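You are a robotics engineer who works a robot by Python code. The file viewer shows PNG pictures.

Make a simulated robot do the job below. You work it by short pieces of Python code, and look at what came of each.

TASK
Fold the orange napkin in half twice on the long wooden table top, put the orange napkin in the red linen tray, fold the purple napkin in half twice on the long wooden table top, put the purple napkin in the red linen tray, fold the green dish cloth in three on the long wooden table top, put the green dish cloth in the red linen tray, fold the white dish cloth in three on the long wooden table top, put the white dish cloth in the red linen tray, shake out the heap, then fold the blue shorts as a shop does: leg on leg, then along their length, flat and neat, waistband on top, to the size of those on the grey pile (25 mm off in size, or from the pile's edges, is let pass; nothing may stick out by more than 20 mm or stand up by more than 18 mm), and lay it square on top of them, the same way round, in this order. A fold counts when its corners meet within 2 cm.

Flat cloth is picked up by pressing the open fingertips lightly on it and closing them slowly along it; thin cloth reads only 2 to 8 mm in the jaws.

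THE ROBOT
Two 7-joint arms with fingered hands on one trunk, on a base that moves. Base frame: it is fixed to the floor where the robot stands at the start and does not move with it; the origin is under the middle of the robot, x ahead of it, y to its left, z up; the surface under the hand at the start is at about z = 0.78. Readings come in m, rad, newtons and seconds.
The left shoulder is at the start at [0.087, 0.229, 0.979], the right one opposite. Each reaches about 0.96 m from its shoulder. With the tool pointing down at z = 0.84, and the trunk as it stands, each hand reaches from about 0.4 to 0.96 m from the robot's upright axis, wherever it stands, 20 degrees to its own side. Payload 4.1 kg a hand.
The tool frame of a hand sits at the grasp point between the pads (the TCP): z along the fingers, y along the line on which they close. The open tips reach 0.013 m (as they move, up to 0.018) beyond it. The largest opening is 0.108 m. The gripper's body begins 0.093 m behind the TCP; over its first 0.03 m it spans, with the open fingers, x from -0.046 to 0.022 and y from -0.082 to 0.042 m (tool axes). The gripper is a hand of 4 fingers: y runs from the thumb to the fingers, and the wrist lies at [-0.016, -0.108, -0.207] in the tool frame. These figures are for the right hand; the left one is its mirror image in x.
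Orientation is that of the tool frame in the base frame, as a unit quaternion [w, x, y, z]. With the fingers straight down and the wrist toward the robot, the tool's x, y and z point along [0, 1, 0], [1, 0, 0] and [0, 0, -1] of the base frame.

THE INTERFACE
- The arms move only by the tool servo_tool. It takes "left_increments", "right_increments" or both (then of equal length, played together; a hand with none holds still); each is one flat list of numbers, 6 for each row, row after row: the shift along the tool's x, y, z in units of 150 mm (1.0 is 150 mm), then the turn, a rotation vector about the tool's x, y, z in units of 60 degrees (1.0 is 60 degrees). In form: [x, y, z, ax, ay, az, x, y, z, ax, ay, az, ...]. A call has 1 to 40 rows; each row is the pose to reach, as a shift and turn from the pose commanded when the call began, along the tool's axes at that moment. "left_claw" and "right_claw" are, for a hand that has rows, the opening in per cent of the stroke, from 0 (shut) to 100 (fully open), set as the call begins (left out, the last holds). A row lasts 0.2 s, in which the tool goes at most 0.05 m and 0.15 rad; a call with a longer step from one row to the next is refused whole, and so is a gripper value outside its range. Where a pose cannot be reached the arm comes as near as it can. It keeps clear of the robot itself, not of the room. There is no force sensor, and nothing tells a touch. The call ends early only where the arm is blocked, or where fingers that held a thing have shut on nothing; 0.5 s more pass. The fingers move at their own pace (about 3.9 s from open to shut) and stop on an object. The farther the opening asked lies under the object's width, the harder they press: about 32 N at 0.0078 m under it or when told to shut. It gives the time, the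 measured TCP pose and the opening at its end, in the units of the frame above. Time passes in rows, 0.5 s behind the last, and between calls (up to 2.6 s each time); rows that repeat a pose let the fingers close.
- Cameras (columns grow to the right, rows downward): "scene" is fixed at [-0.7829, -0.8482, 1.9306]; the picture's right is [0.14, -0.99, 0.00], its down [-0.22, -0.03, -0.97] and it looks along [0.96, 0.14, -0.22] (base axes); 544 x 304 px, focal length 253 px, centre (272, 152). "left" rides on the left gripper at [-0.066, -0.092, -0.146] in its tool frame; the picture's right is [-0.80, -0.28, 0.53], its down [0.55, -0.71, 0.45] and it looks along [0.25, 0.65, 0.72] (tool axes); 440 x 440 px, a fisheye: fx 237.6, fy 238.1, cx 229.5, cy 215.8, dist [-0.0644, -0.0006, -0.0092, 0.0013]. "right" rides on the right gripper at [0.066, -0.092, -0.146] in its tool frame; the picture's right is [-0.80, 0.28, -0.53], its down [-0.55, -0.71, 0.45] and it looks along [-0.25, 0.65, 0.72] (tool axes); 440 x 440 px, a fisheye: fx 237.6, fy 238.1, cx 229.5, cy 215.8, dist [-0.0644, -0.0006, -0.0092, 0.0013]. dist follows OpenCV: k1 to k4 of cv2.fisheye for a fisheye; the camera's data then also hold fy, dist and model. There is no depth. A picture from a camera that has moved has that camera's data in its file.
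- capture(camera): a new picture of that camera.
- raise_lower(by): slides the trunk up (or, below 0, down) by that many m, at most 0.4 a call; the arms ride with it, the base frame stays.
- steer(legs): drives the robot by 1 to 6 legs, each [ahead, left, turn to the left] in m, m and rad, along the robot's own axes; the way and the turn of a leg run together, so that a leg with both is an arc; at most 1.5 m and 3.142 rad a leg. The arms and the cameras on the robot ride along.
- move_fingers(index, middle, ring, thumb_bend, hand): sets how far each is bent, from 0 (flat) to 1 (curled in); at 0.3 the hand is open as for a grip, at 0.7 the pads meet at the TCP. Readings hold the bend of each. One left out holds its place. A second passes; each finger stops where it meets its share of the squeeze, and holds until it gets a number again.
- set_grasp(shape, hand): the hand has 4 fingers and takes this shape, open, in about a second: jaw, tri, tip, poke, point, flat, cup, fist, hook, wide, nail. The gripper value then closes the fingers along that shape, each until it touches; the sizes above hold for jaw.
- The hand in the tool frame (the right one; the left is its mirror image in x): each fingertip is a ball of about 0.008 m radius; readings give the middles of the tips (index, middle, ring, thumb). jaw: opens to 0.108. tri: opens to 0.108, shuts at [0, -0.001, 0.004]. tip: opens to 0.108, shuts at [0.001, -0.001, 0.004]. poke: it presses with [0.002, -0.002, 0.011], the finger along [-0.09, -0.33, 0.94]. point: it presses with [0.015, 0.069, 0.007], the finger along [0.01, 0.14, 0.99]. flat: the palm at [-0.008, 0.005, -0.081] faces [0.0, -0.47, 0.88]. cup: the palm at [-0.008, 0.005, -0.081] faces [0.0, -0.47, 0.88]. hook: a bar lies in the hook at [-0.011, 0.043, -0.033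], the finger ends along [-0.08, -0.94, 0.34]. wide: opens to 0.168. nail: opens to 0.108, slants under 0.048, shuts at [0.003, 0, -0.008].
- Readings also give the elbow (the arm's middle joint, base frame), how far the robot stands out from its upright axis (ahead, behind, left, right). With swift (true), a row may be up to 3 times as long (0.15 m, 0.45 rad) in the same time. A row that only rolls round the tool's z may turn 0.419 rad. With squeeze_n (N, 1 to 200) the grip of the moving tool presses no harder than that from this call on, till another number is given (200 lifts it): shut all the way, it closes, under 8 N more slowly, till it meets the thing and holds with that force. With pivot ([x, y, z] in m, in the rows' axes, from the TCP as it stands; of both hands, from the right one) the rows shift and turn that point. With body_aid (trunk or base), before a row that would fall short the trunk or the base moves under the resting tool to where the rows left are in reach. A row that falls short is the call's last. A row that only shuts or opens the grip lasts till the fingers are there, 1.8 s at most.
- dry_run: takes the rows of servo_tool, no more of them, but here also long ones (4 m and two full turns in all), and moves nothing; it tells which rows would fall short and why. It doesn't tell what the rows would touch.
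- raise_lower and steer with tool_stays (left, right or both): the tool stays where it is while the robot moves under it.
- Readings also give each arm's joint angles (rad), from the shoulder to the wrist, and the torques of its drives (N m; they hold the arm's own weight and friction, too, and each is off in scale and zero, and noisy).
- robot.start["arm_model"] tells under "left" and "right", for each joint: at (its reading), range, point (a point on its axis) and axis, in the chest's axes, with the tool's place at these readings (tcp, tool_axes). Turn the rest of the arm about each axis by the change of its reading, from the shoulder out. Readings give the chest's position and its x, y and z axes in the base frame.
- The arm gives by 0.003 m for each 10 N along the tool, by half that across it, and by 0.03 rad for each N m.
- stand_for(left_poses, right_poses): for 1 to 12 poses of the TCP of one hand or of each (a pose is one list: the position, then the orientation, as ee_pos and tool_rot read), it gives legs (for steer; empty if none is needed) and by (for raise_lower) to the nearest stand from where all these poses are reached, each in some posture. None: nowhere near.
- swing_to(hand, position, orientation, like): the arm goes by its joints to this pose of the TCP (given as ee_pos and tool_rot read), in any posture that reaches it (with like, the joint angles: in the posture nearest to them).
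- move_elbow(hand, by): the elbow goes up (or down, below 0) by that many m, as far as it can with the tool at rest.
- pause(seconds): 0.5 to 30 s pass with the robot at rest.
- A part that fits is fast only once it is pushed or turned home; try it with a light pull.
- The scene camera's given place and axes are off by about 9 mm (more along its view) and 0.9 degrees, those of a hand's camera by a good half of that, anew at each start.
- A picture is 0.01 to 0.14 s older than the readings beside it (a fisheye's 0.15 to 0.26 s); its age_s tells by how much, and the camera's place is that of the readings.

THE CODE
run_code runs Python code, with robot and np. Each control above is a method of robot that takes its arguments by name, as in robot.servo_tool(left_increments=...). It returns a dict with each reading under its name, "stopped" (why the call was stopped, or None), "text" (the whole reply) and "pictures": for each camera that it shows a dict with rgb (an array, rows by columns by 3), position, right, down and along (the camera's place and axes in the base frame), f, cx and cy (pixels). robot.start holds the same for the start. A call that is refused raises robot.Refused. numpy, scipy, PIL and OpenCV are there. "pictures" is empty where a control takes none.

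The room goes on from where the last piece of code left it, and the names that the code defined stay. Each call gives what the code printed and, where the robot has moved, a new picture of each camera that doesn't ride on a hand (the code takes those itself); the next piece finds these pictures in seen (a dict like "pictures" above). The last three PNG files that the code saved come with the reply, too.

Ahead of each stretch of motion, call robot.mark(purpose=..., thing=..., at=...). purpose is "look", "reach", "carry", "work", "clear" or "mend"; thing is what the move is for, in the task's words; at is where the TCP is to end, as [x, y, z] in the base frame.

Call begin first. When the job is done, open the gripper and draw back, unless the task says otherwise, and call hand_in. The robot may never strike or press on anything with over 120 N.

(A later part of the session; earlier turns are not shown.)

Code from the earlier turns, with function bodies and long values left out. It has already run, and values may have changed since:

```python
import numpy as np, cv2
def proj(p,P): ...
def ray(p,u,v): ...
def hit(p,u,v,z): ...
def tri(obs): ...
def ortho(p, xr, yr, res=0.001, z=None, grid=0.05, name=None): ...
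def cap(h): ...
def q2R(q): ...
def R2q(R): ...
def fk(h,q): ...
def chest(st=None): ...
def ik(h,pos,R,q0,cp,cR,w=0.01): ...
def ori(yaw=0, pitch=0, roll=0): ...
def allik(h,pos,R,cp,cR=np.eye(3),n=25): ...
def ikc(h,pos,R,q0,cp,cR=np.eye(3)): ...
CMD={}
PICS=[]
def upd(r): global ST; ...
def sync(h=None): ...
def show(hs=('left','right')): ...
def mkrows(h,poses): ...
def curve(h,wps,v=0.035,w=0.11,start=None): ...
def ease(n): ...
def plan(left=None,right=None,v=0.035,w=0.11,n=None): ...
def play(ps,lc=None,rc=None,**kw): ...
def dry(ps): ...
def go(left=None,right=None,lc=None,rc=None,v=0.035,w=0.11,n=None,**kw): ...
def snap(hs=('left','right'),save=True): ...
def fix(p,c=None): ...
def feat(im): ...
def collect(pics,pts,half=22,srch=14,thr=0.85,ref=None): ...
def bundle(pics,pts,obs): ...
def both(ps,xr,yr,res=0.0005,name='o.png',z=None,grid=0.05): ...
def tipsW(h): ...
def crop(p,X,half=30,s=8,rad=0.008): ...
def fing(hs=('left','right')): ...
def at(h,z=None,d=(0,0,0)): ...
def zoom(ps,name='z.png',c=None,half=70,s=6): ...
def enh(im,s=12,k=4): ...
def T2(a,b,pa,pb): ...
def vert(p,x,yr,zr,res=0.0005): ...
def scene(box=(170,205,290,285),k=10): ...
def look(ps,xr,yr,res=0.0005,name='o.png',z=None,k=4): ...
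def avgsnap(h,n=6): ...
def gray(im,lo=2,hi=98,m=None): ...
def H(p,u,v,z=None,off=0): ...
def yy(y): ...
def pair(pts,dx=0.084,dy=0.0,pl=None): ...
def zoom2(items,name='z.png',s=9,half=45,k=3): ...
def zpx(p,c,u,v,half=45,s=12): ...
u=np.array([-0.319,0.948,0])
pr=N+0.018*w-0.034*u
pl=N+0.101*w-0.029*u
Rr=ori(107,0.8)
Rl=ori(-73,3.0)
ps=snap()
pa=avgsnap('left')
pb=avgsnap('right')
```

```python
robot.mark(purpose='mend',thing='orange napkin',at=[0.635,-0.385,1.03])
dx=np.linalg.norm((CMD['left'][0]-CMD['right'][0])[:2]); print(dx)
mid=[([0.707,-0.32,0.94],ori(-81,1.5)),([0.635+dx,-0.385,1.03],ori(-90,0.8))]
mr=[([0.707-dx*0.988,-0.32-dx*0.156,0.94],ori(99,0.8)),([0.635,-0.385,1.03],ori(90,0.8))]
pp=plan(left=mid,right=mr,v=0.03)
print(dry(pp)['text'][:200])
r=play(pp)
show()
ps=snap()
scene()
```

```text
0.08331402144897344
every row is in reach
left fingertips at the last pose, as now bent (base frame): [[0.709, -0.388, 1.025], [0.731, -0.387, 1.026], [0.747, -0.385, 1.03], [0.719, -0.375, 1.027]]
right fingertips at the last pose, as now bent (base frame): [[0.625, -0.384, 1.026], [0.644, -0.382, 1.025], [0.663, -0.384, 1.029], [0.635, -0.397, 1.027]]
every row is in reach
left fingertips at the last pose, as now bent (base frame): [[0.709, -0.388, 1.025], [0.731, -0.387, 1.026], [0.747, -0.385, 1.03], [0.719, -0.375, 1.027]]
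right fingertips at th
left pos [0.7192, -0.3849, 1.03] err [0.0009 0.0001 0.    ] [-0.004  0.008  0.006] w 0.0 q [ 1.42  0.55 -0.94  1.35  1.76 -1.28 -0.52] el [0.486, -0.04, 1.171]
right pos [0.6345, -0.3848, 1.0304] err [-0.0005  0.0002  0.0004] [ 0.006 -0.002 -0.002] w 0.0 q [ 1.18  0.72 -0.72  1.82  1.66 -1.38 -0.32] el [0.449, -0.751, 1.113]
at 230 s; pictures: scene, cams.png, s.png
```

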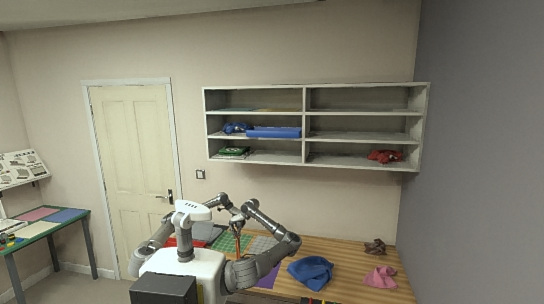

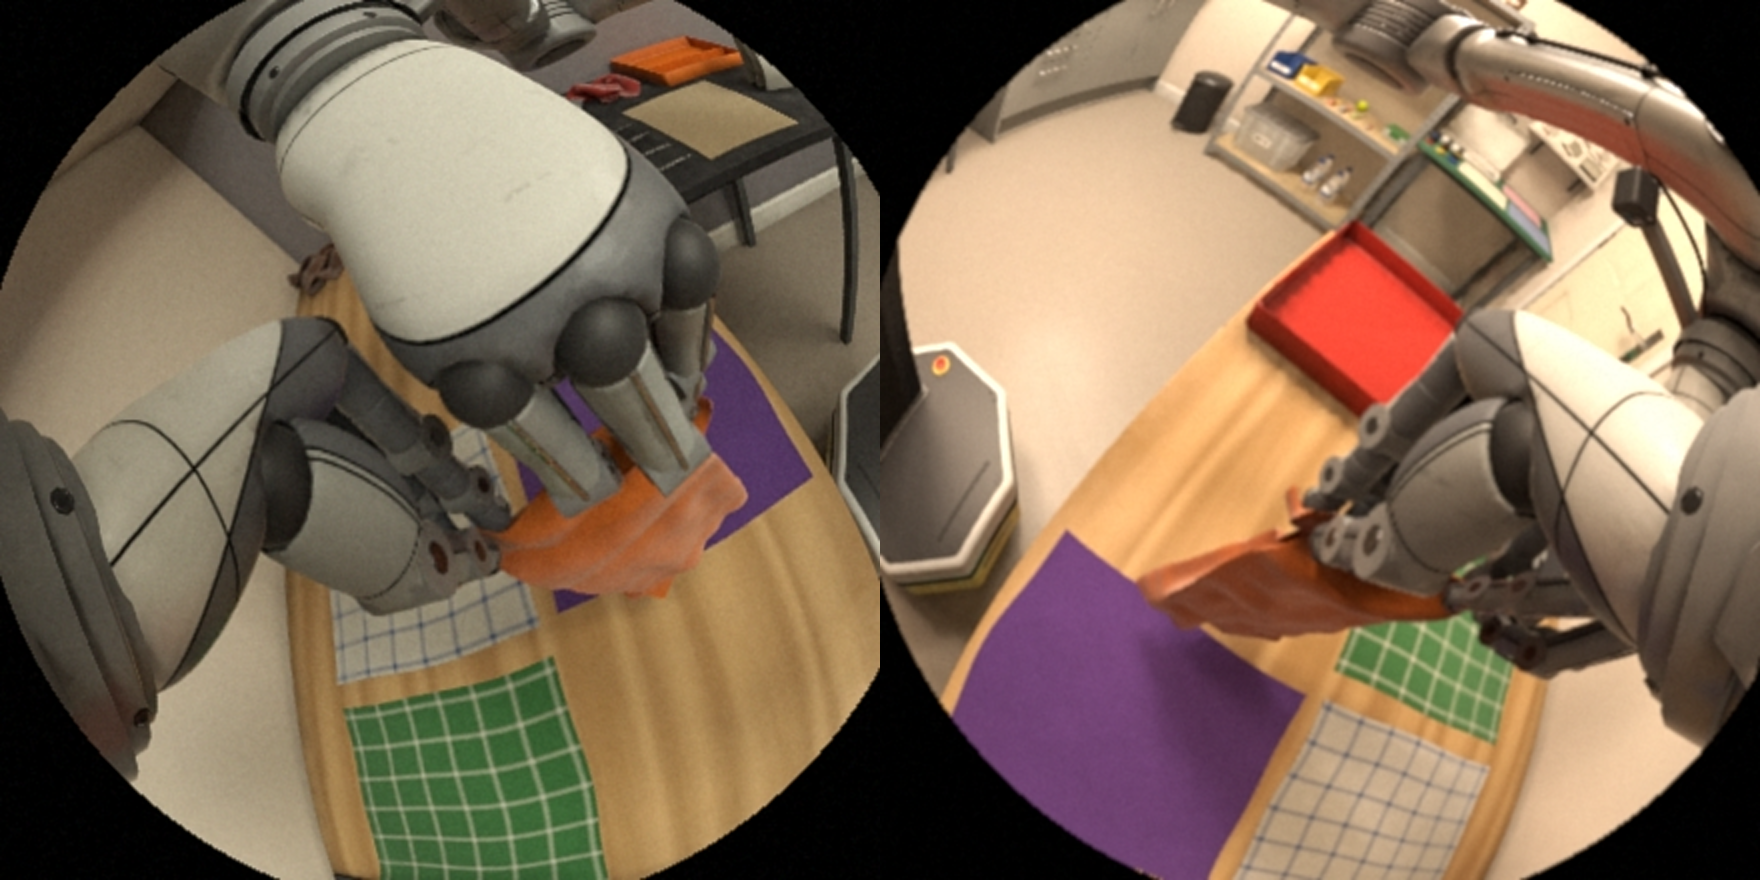

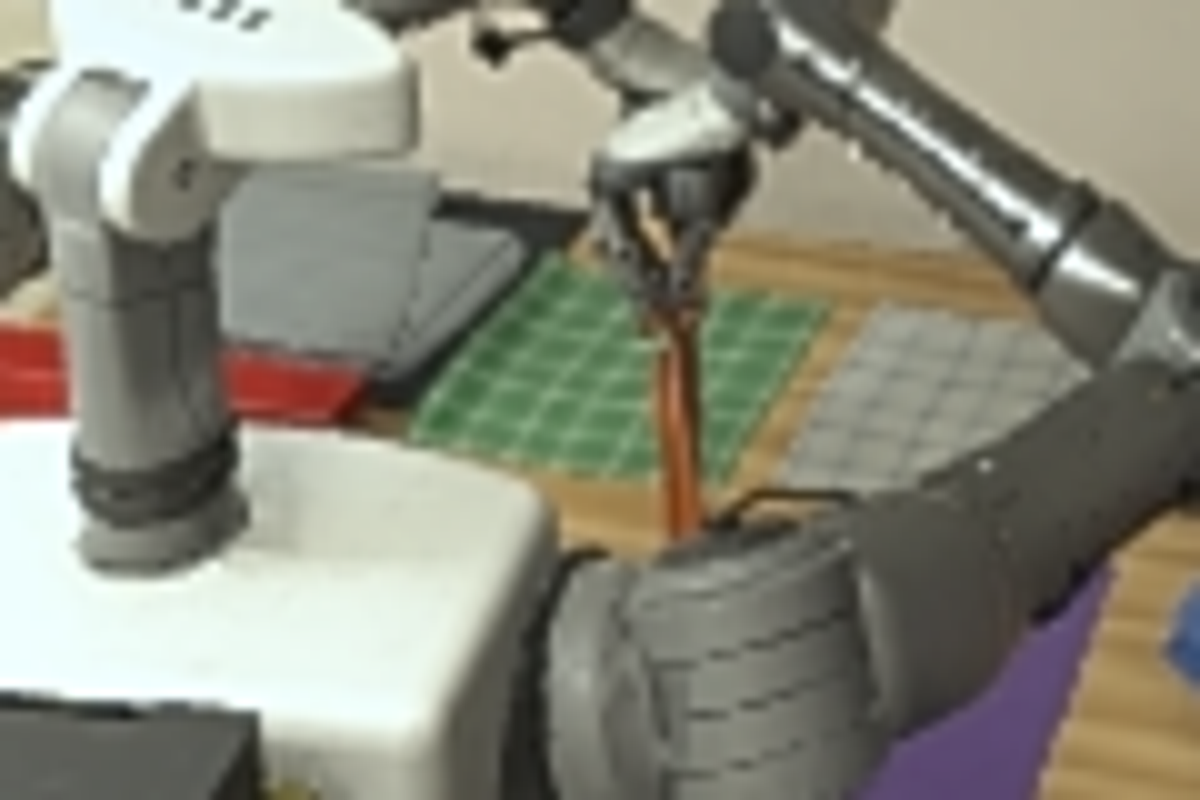

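```python
robot.mark(purpose='mend',thing='orange napkin',at=[0.635,-0.163,0.792])
pp=plan(**pair([(0.635,-0.382,1.0,0),(0.635,-0.33,0.955,0),(0.635,-0.25,0.877,0),(0.635,-0.18,0.818,0),(0.635,-0.163,0.800,0)],dx=dx),v=0.028)
r=play(pp)
show()
ps=snap()
```

```text
left pos [0.7176, -0.1615, 0.7995] err [-0.0007  0.0015 -0.0005] [-0.006  0.008  0.006] w 0.0 q [ 1.    0.76 -0.92  1.3   1.78 -1.19 -1.04] el [0.415, 0.078, 1.055]
right pos [0.6349, -0.1609, 0.8015] err [-0.0001  0.0021  0.0015] [ 0.004 -0.002 -0.002] w 0.0 q [ 1.09  0.16 -1.04  1.32  1.26 -1.05 -0.4 ] el [0.449, -0.556, 1.007]
at 233 s; pictures: scene, cams.png
```

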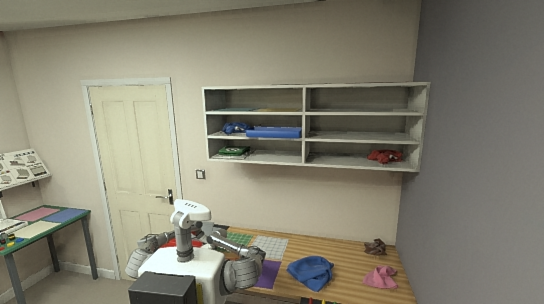

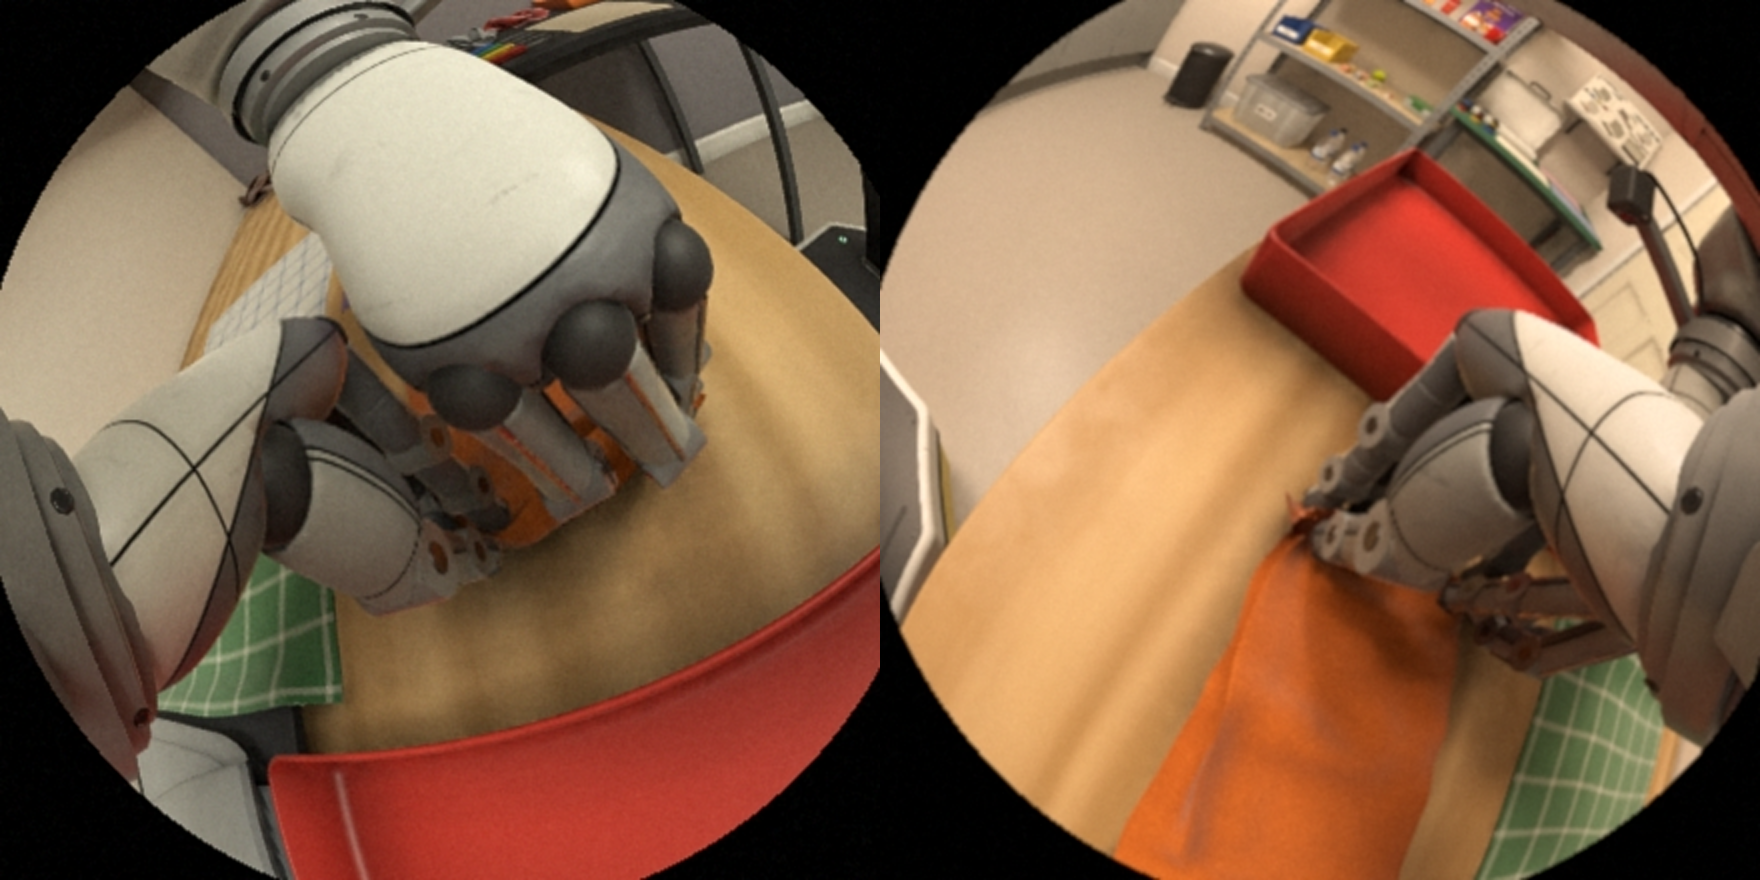

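```python
r=go(left=[at('left',0.7925,(0,-0.005,0))],right=[at('right',0.7925,(0,-0.005,0))],n=2)
show()
r=go(left=[at('left')],right=[at('right')],lc=33,rc=37,n=6)
fing()
r=go(left=[at('left',0.82),([0.725,-0.19,0.90],ori(-80,0.8))],right=[at('right',0.82),([0.63,-0.27,0.90],ori(80,0.8))],v=0.03)
ps=snap()
pa=avgsnap('left'); pb=avgsnap('right')
look([pa,pb],(0.55,0.83),(-0.43,-0.09),res=0.0004,z=0.784)
```

```text
left pos [0.718, -0.1674, 0.796] err [-0.0003  0.0006  0.0035] [-0.006  0.006  0.006] w 0.0 q [ 1.    0.74 -0.93  1.29  1.77 -1.18 -1.04] el [0.417, 0.073, 1.053]
right pos [0.6354, -0.165, 0.7964] err [0.0004 0.003  0.0039] [ 0.006 -0.006 -0.   ] w 0.0 q [ 1.08  0.16 -1.04  1.32  1.26 -1.04 -0.41] el [0.447, -0.558, 1.004]
left w 0.034 bend [0.57, 0.57, 0.57, 0.58] tips [[-0.0094, 0.0241, 0.0042], [0.0101, 0.0249, 0.0043], [0.0271, 0.0259, -0.0005], [0.0014, -0.0253, 0.0031]] tq [23.05, 8.55, 7.17, 2.58, -0.27, 0.31, 0.03]
right w 0.0394 bend [0.55, 0.55, 0.55, 0.56] tips [[0.0092, 0.0278, 0.0039], [-0.0101, 0.0269, 0.0035], [-0.0275, 0.028, 0.0], [-0.0015, -0.0268, 0.0034]] tq [26.43, 0.89, 8.61, 9.62, -0.88, 0.66, -0.16]
at 239 s; pictures: scene, cams.png, o.png
```

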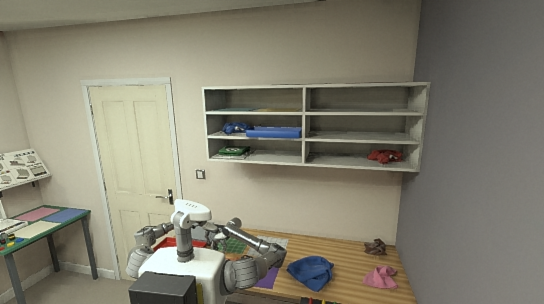

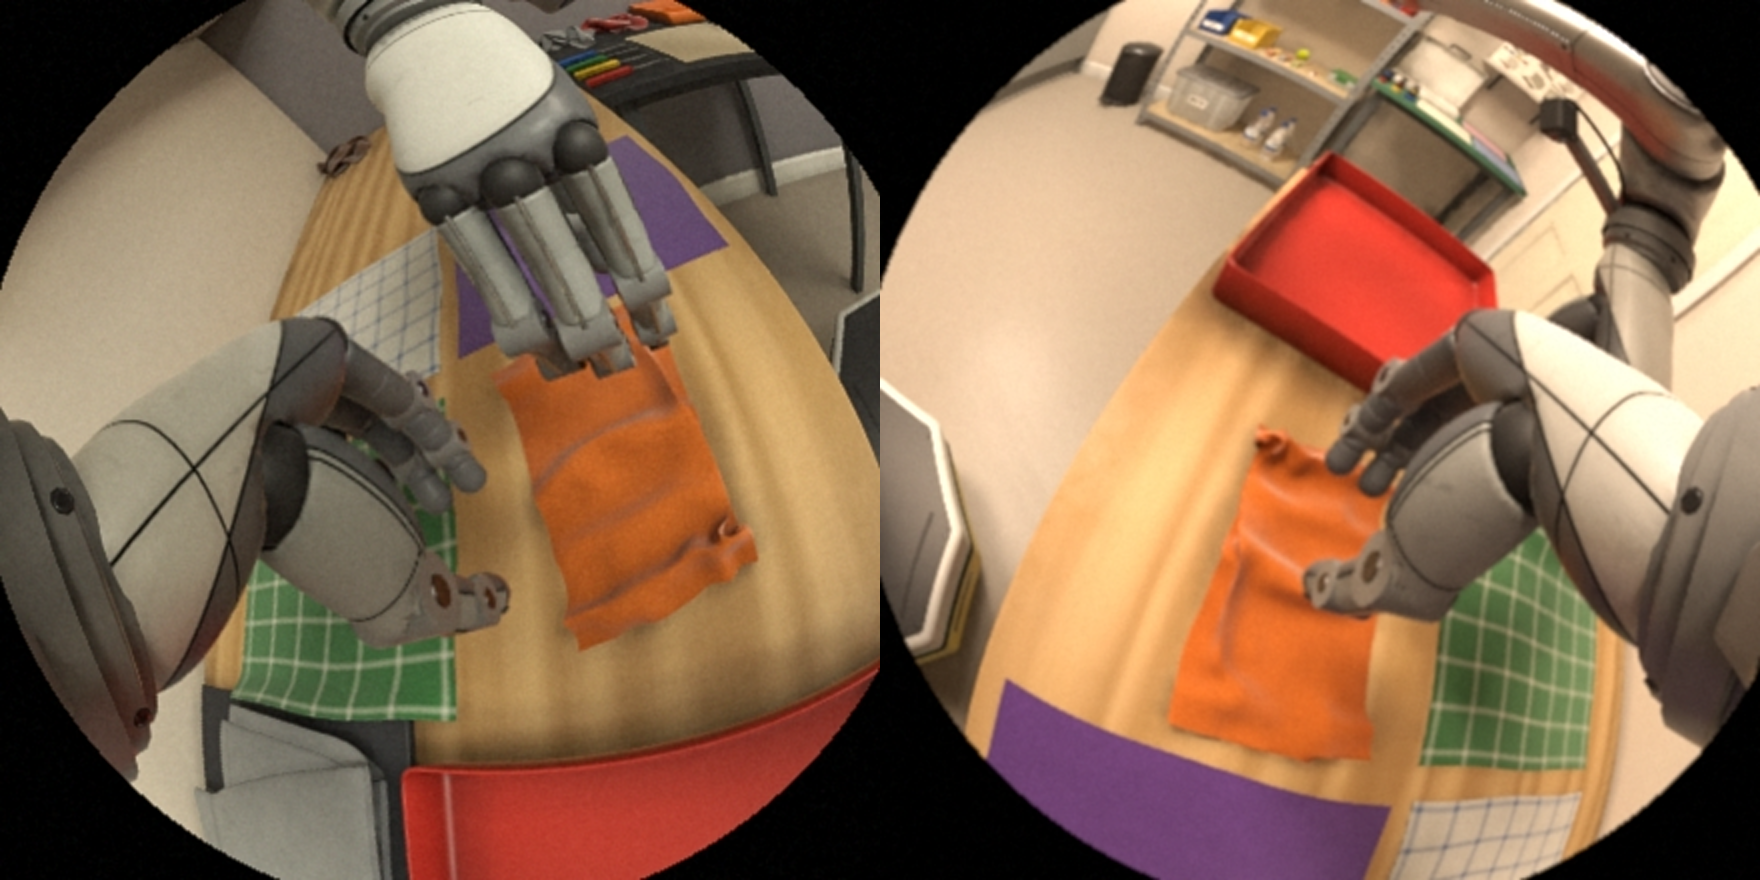

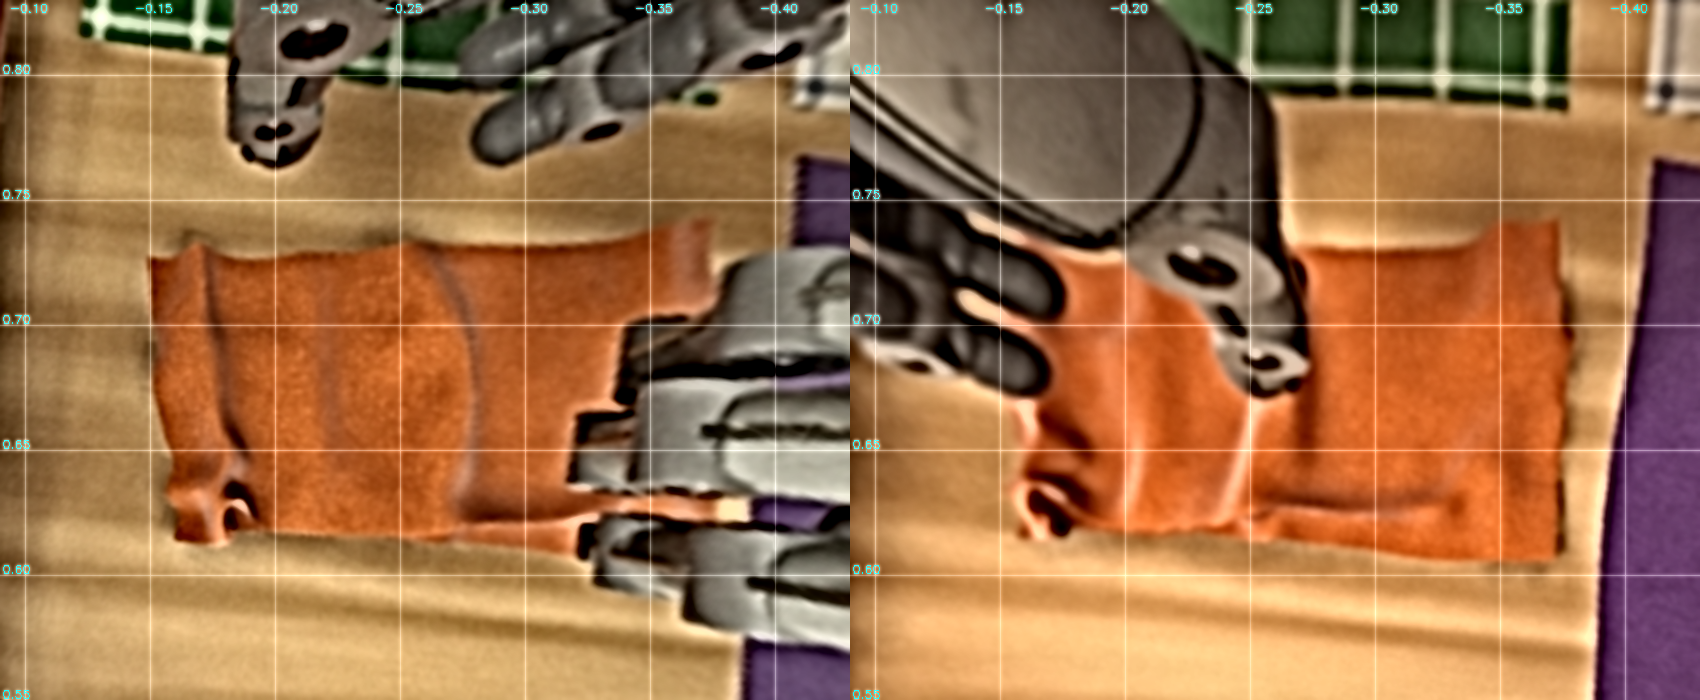

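```python
print(len(PICS))
for i,p in enumerate(PICS[:12]): print(i,p['hand'],np.round(p['tcp'],3))
look([PICS[2],PICS[3]],(0.48,0.84),(-0.43,-0.07),res=0.0005,name='o.png')
zoom2([(pa,(0.63,-0.18,0.785)),(pb,(0.63,-0.18,0.785)),(pb,(0.70,-0.36,0.785))],half=40,s=7)
```

```text
133
0 left [ 0.555 -0.094  1.129]
1 right [ 0.46  -0.494  0.978]
2 left [ 0.574 -0.445  1.349]
3 right [ 0.48  -0.844  1.199]
4 left [ 0.565 -0.164  0.93 ]
5 right [ 0.56  -0.385  0.93 ]
6 left [ 0.578 -0.165  0.804]
7 right [ 0.573 -0.37   0.803]
8 left [ 0.578 -0.166  0.793]
9 right [ 0.573 -0.369  0.793]
10 left [ 0.578 -0.166  0.794]
11 right [ 0.572 -0.369  0.794]
at 239 s; pictures: o.png, z.png
```

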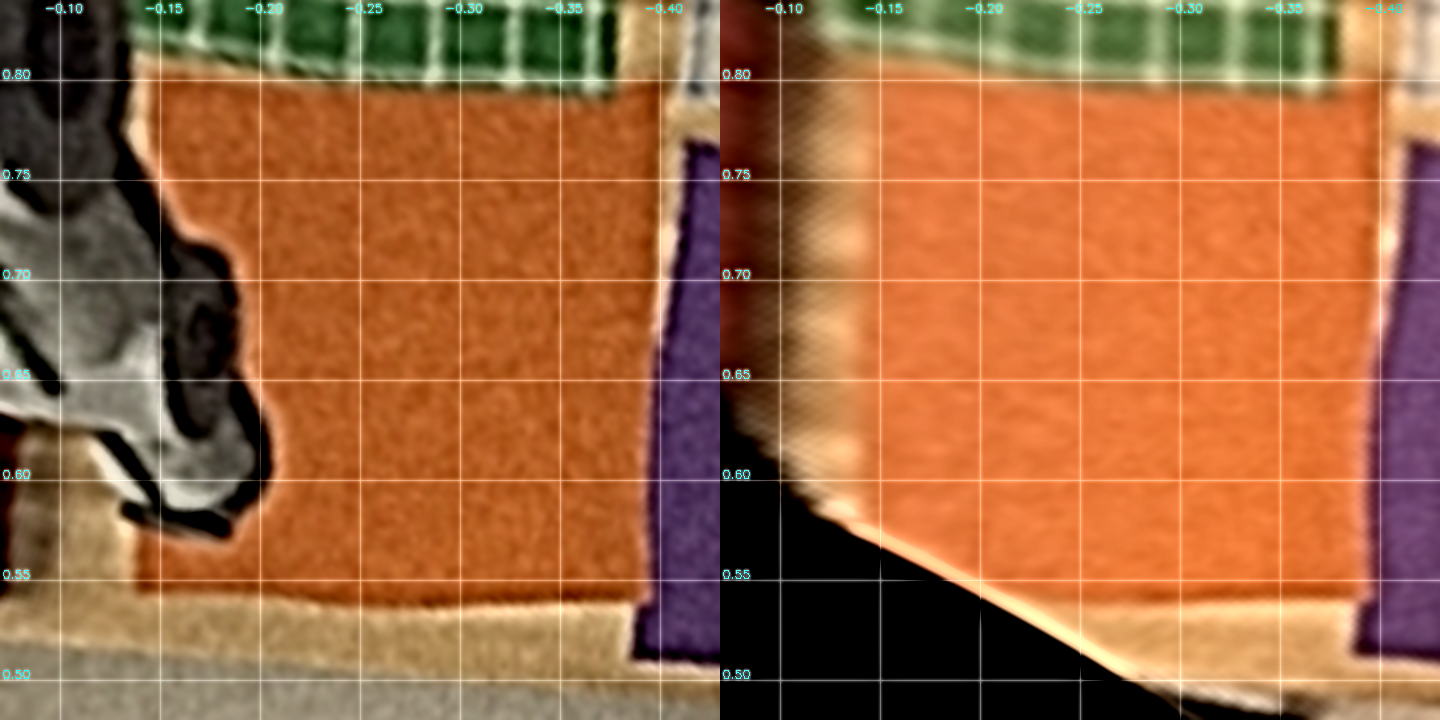

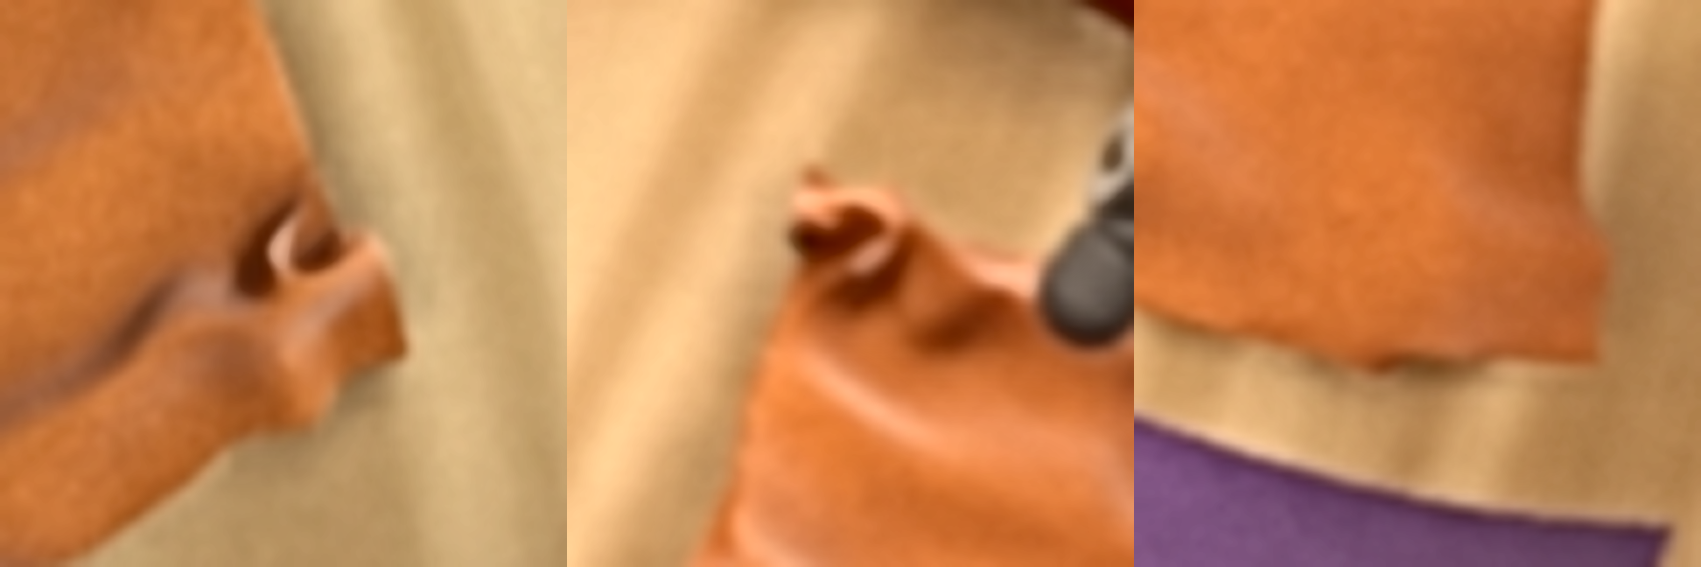

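```python
robot.mark(purpose='mend',thing='orange napkin',at=[0.652,-0.363,0.791])
pp=plan(left=[([0.70,-0.145,0.885],ori(-40,0.8)),([0.67,-0.160,0.84],ori(2,0.8)),([0.669,-0.167,0.806],ori(4,0.8))],
        right=[([0.64,-0.36,0.885],ori(40,0.8)),([0.652,-0.368,0.84],ori(3,0.8)),([0.654,-0.363,0.806],ori(3,0.8))],w=0.12)
d=dry(pp)
if d['text'].startswith('every'):
    r=play(pp,lc=72,rc=54); show(); fing()
    ps=snap(); look(ps,(0.55,0.83),(-0.43,-0.09),res=0.0004,z=0.784)
```

```text
every row is in reach
left fingertips at the last pose, as now bent (base frame): [[0.694, -0.173, 0.801], [0.694, -0.155, 0.801], [0.693, -0.138, 0.806], [0.643, -0.167, 0.803]]
right fingertips at the last pose, as now bent (base frame): [[0.681, -0.352, 0.803], [0.682, -0.371, 0.802], [0.683, -0.389, 0.806], [0.626, -0.366, 0.803]]
left pos [0.6693, -0.167, 0.8057] err [ 0.0003  0.     -0.0003] [-0.002  0.007  0.002] w 0.0772 q [ 0.74  0.81 -1.03  1.95  0.41 -1.38  1.3 ] el [0.352, 0.113, 0.989]
right pos [0.6541, -0.3625, 0.8067] err [0.0001 0.0005 0.0007] [-0. -0. -0.] w 0.0558 q [ 0.76  0.38 -1.    1.82  0.25 -1.56  1.18] el [0.382, -0.671, 0.923]
left w 0.0772 bend [0.41, 0.41, 0.41, 0.42] tips [[-0.0081, 0.0477, 0.0051], [0.0104, 0.0469, 0.0041], [0.0281, 0.047, -0.0004], [0.0039, -0.0469, 0.0037]] tq [20.1, 7.15, 9.34, 5.63, -1.54, 0.26, 0.13]
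right w 0.0558 bend [0.49, 0.49, 0.48, 0.5] tips [[0.0087, 0.0362, 0.0036], [-0.0095, 0.0374, 0.0039], [-0.0276, 0.037, 0.0003], [-0.0041, -0.0371, 0.0024]] tq [23.3, 1.05, 8.21, 11.27, -2.26, 0.24, -0.09]
at 244 s; pictures: scene, cams.png, o.png
```

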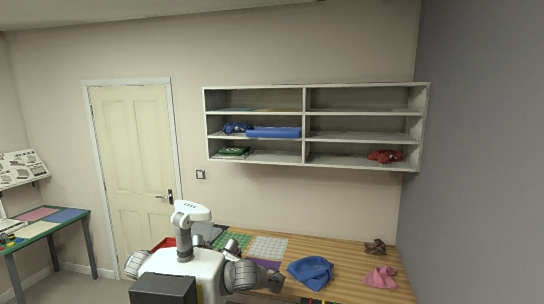

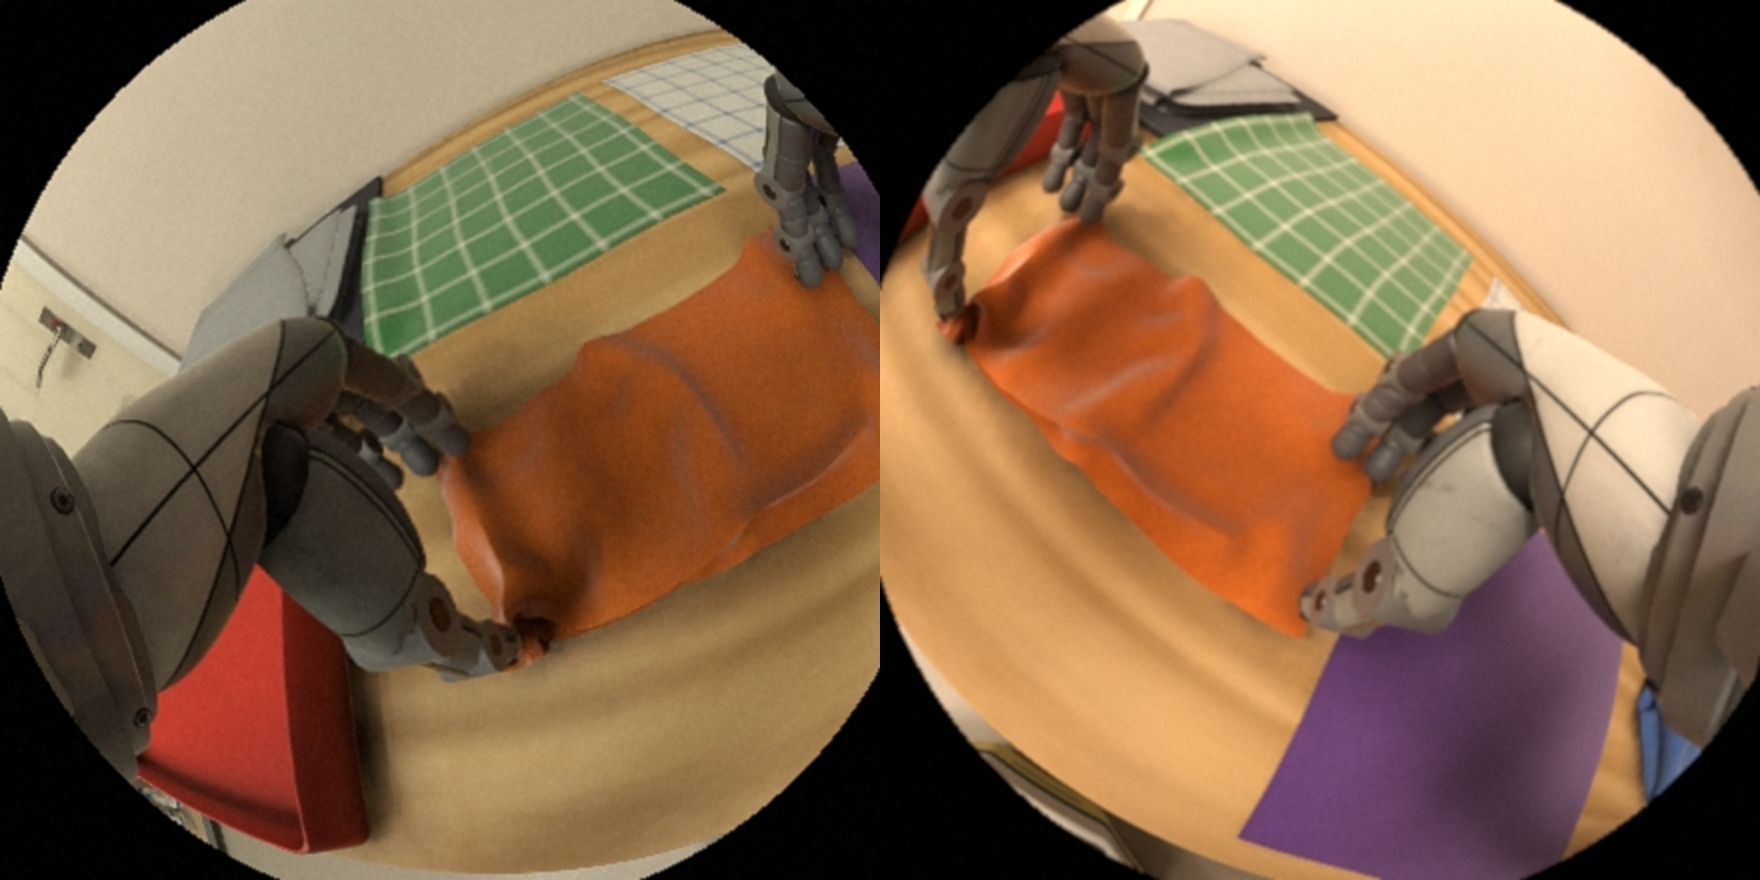

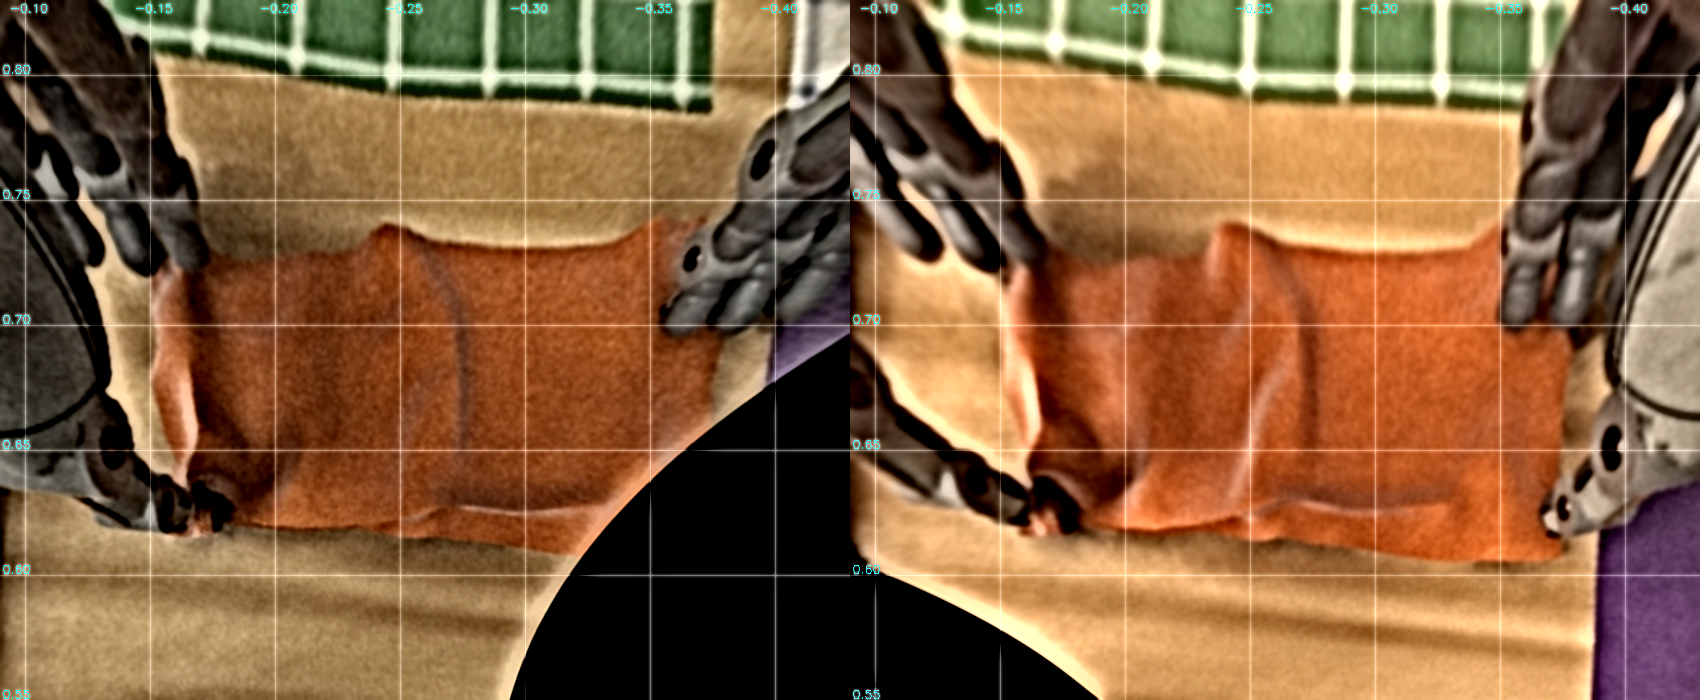

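```python
pp=plan(left=[([0.669,-0.160,0.7905],ori(11,0.8))],right=[([0.654,-0.363,0.7905],ori(3,0.8))],n=3)
d=dry(pp)
r=play(pp); show()
r=go(left=[at('left',d=(0,0.02,0))],right=[at('right',d=(0,-0.010,0))],n=6); show()
ps=snap(); look(ps,(0.55,0.83),(-0.43,-0.09),res=0.0004,z=0.784)
```

```text
every row is in reach
left fingertips at the last pose, as now bent (base frame): [[0.716, -0.159, 0.786], [0.713, -0.141, 0.787], [0.709, -0.124, 0.791], [0.623, -0.164, 0.787]]
right fingertips at the last pose, as now bent (base frame): [[0.691, -0.351, 0.787], [0.692, -0.37, 0.787], [0.692, -0.388, 0.791], [0.617, -0.368, 0.787]]
left pos [0.6686, -0.1605, 0.793] err [-0.0004 -0.0005  0.0025] [-0.004 -0.001  0.005] w 0.0772 q [ 0.72  0.77 -1.03  1.92  0.35 -1.44  1.4 ] el [0.348, 0.104, 0.975]
right pos [0.6542, -0.3627, 0.7935] err [0.0002 0.0003 0.003 ] [-0.     0.003 -0.   ] w 0.0561 q [ 0.75  0.38 -1.01  1.79  0.23 -1.53  1.18] el [0.378, -0.67, 0.918]
left pos [0.6681, -0.1403, 0.7933] err [-0.0009 -0.0003  0.0028] [-0.004  0.009  0.005] w 0.07 q [ 0.71  0.82 -1.02  1.93  0.38 -1.41  1.38] el [0.342, 0.118, 0.983]
right pos [0.6533, -0.3707, 0.7938] err [-0.0007  0.0023  0.0033] [ 0.001 -0.002  0.001] w 0.0585 q [ 0.74  0.39 -1.    1.81  0.23 -1.52  1.18] el [0.374, -0.678, 0.918]
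at 247 s; pictures: scene, cams.png, o.png
```

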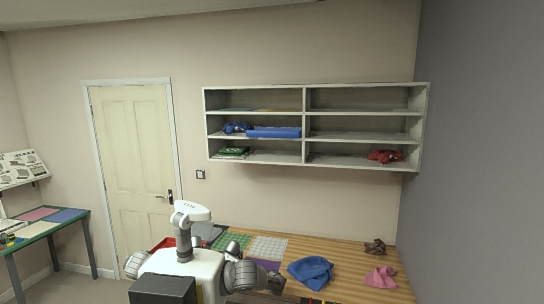

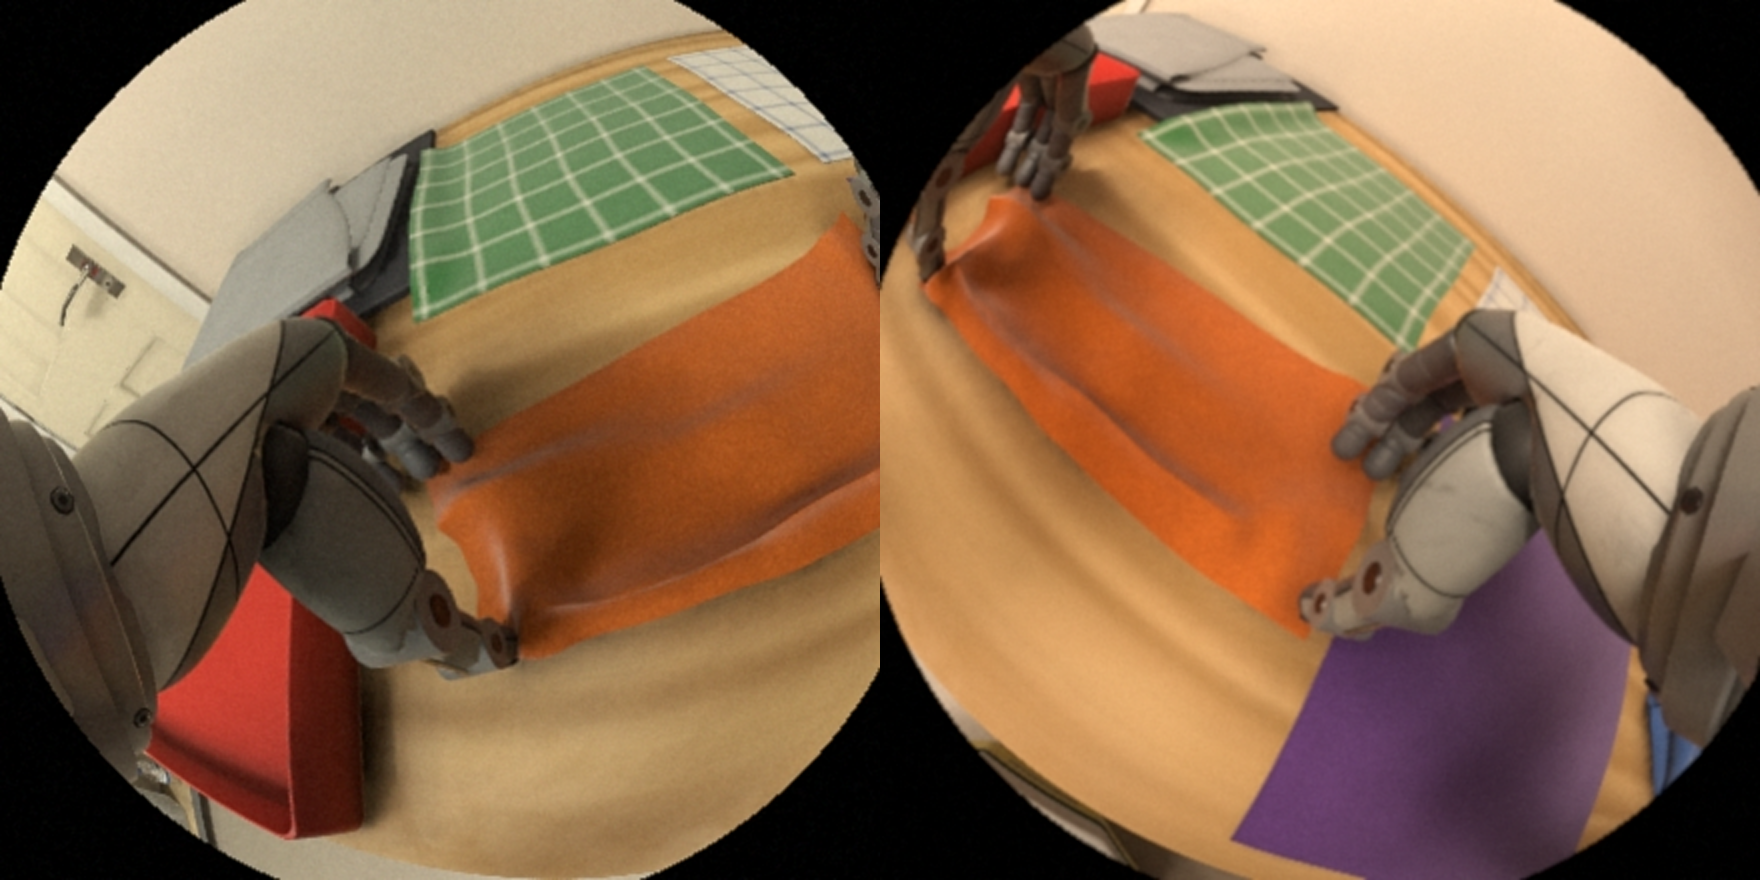

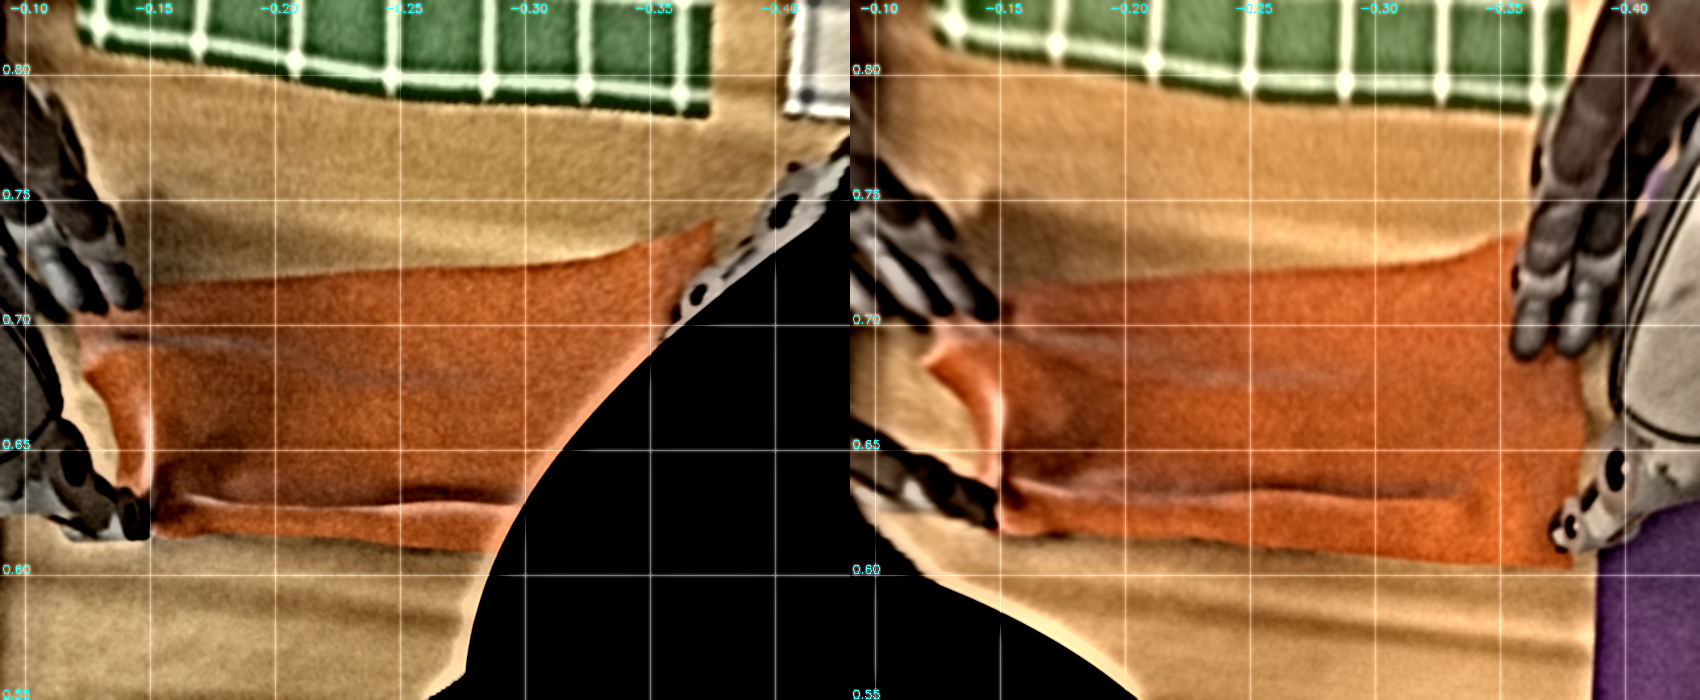

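```python
r=go(left=[at('left',0.7895,(0.019,0.0,0))],right=[at('right',d=(0,0.003,0))],lc=100,n=7); show(); fing()
ps=snap(); look(ps,(0.55,0.83),(-0.43,-0.09),res=0.0004,z=0.784)
```

```text
left pos [0.6881, -0.14, 0.7912] err [0.0001 0.     0.0017] [ 0.    -0.004  0.003] w 0.1023 q [ 0.73  0.79 -1.02  1.87  0.38 -1.38  1.36] el [0.349, 0.111, 0.984]
right pos [0.6533, -0.3696, 0.7933] err [-0.0007  0.0004  0.0028] [-0.     0.003 -0.   ] w 0.0581 q [ 0.74  0.39 -1.    1.8   0.23 -1.53  1.18] el [0.375, -0.676, 0.918]
left w 0.1023 bend [0.31, 0.3, 0.3, 0.33] tips [[-0.0087, 0.0607, 0.0027], [0.0097, 0.0627, 0.0041], [0.0267, 0.0621, 0.0003], [0.0068, -0.0619, 0.0016]] tq [18.19, 8.02, 8.32, 3.88, -0.87, -0.12, 0.13]
right w 0.0581 bend [0.49, 0.49, 0.48, 0.48] tips [[0.0087, 0.0362, 0.0036], [-0.0099, 0.0367, 0.0038], [-0.0276, 0.037, 0.0003], [-0.0041, -0.0371, 0.0024]] tq [19.67, 0.88, 6.58, 10.44, -1.24, 0.13, 0.03]
at 249 s; pictures: scene, cams.png, o.png
```

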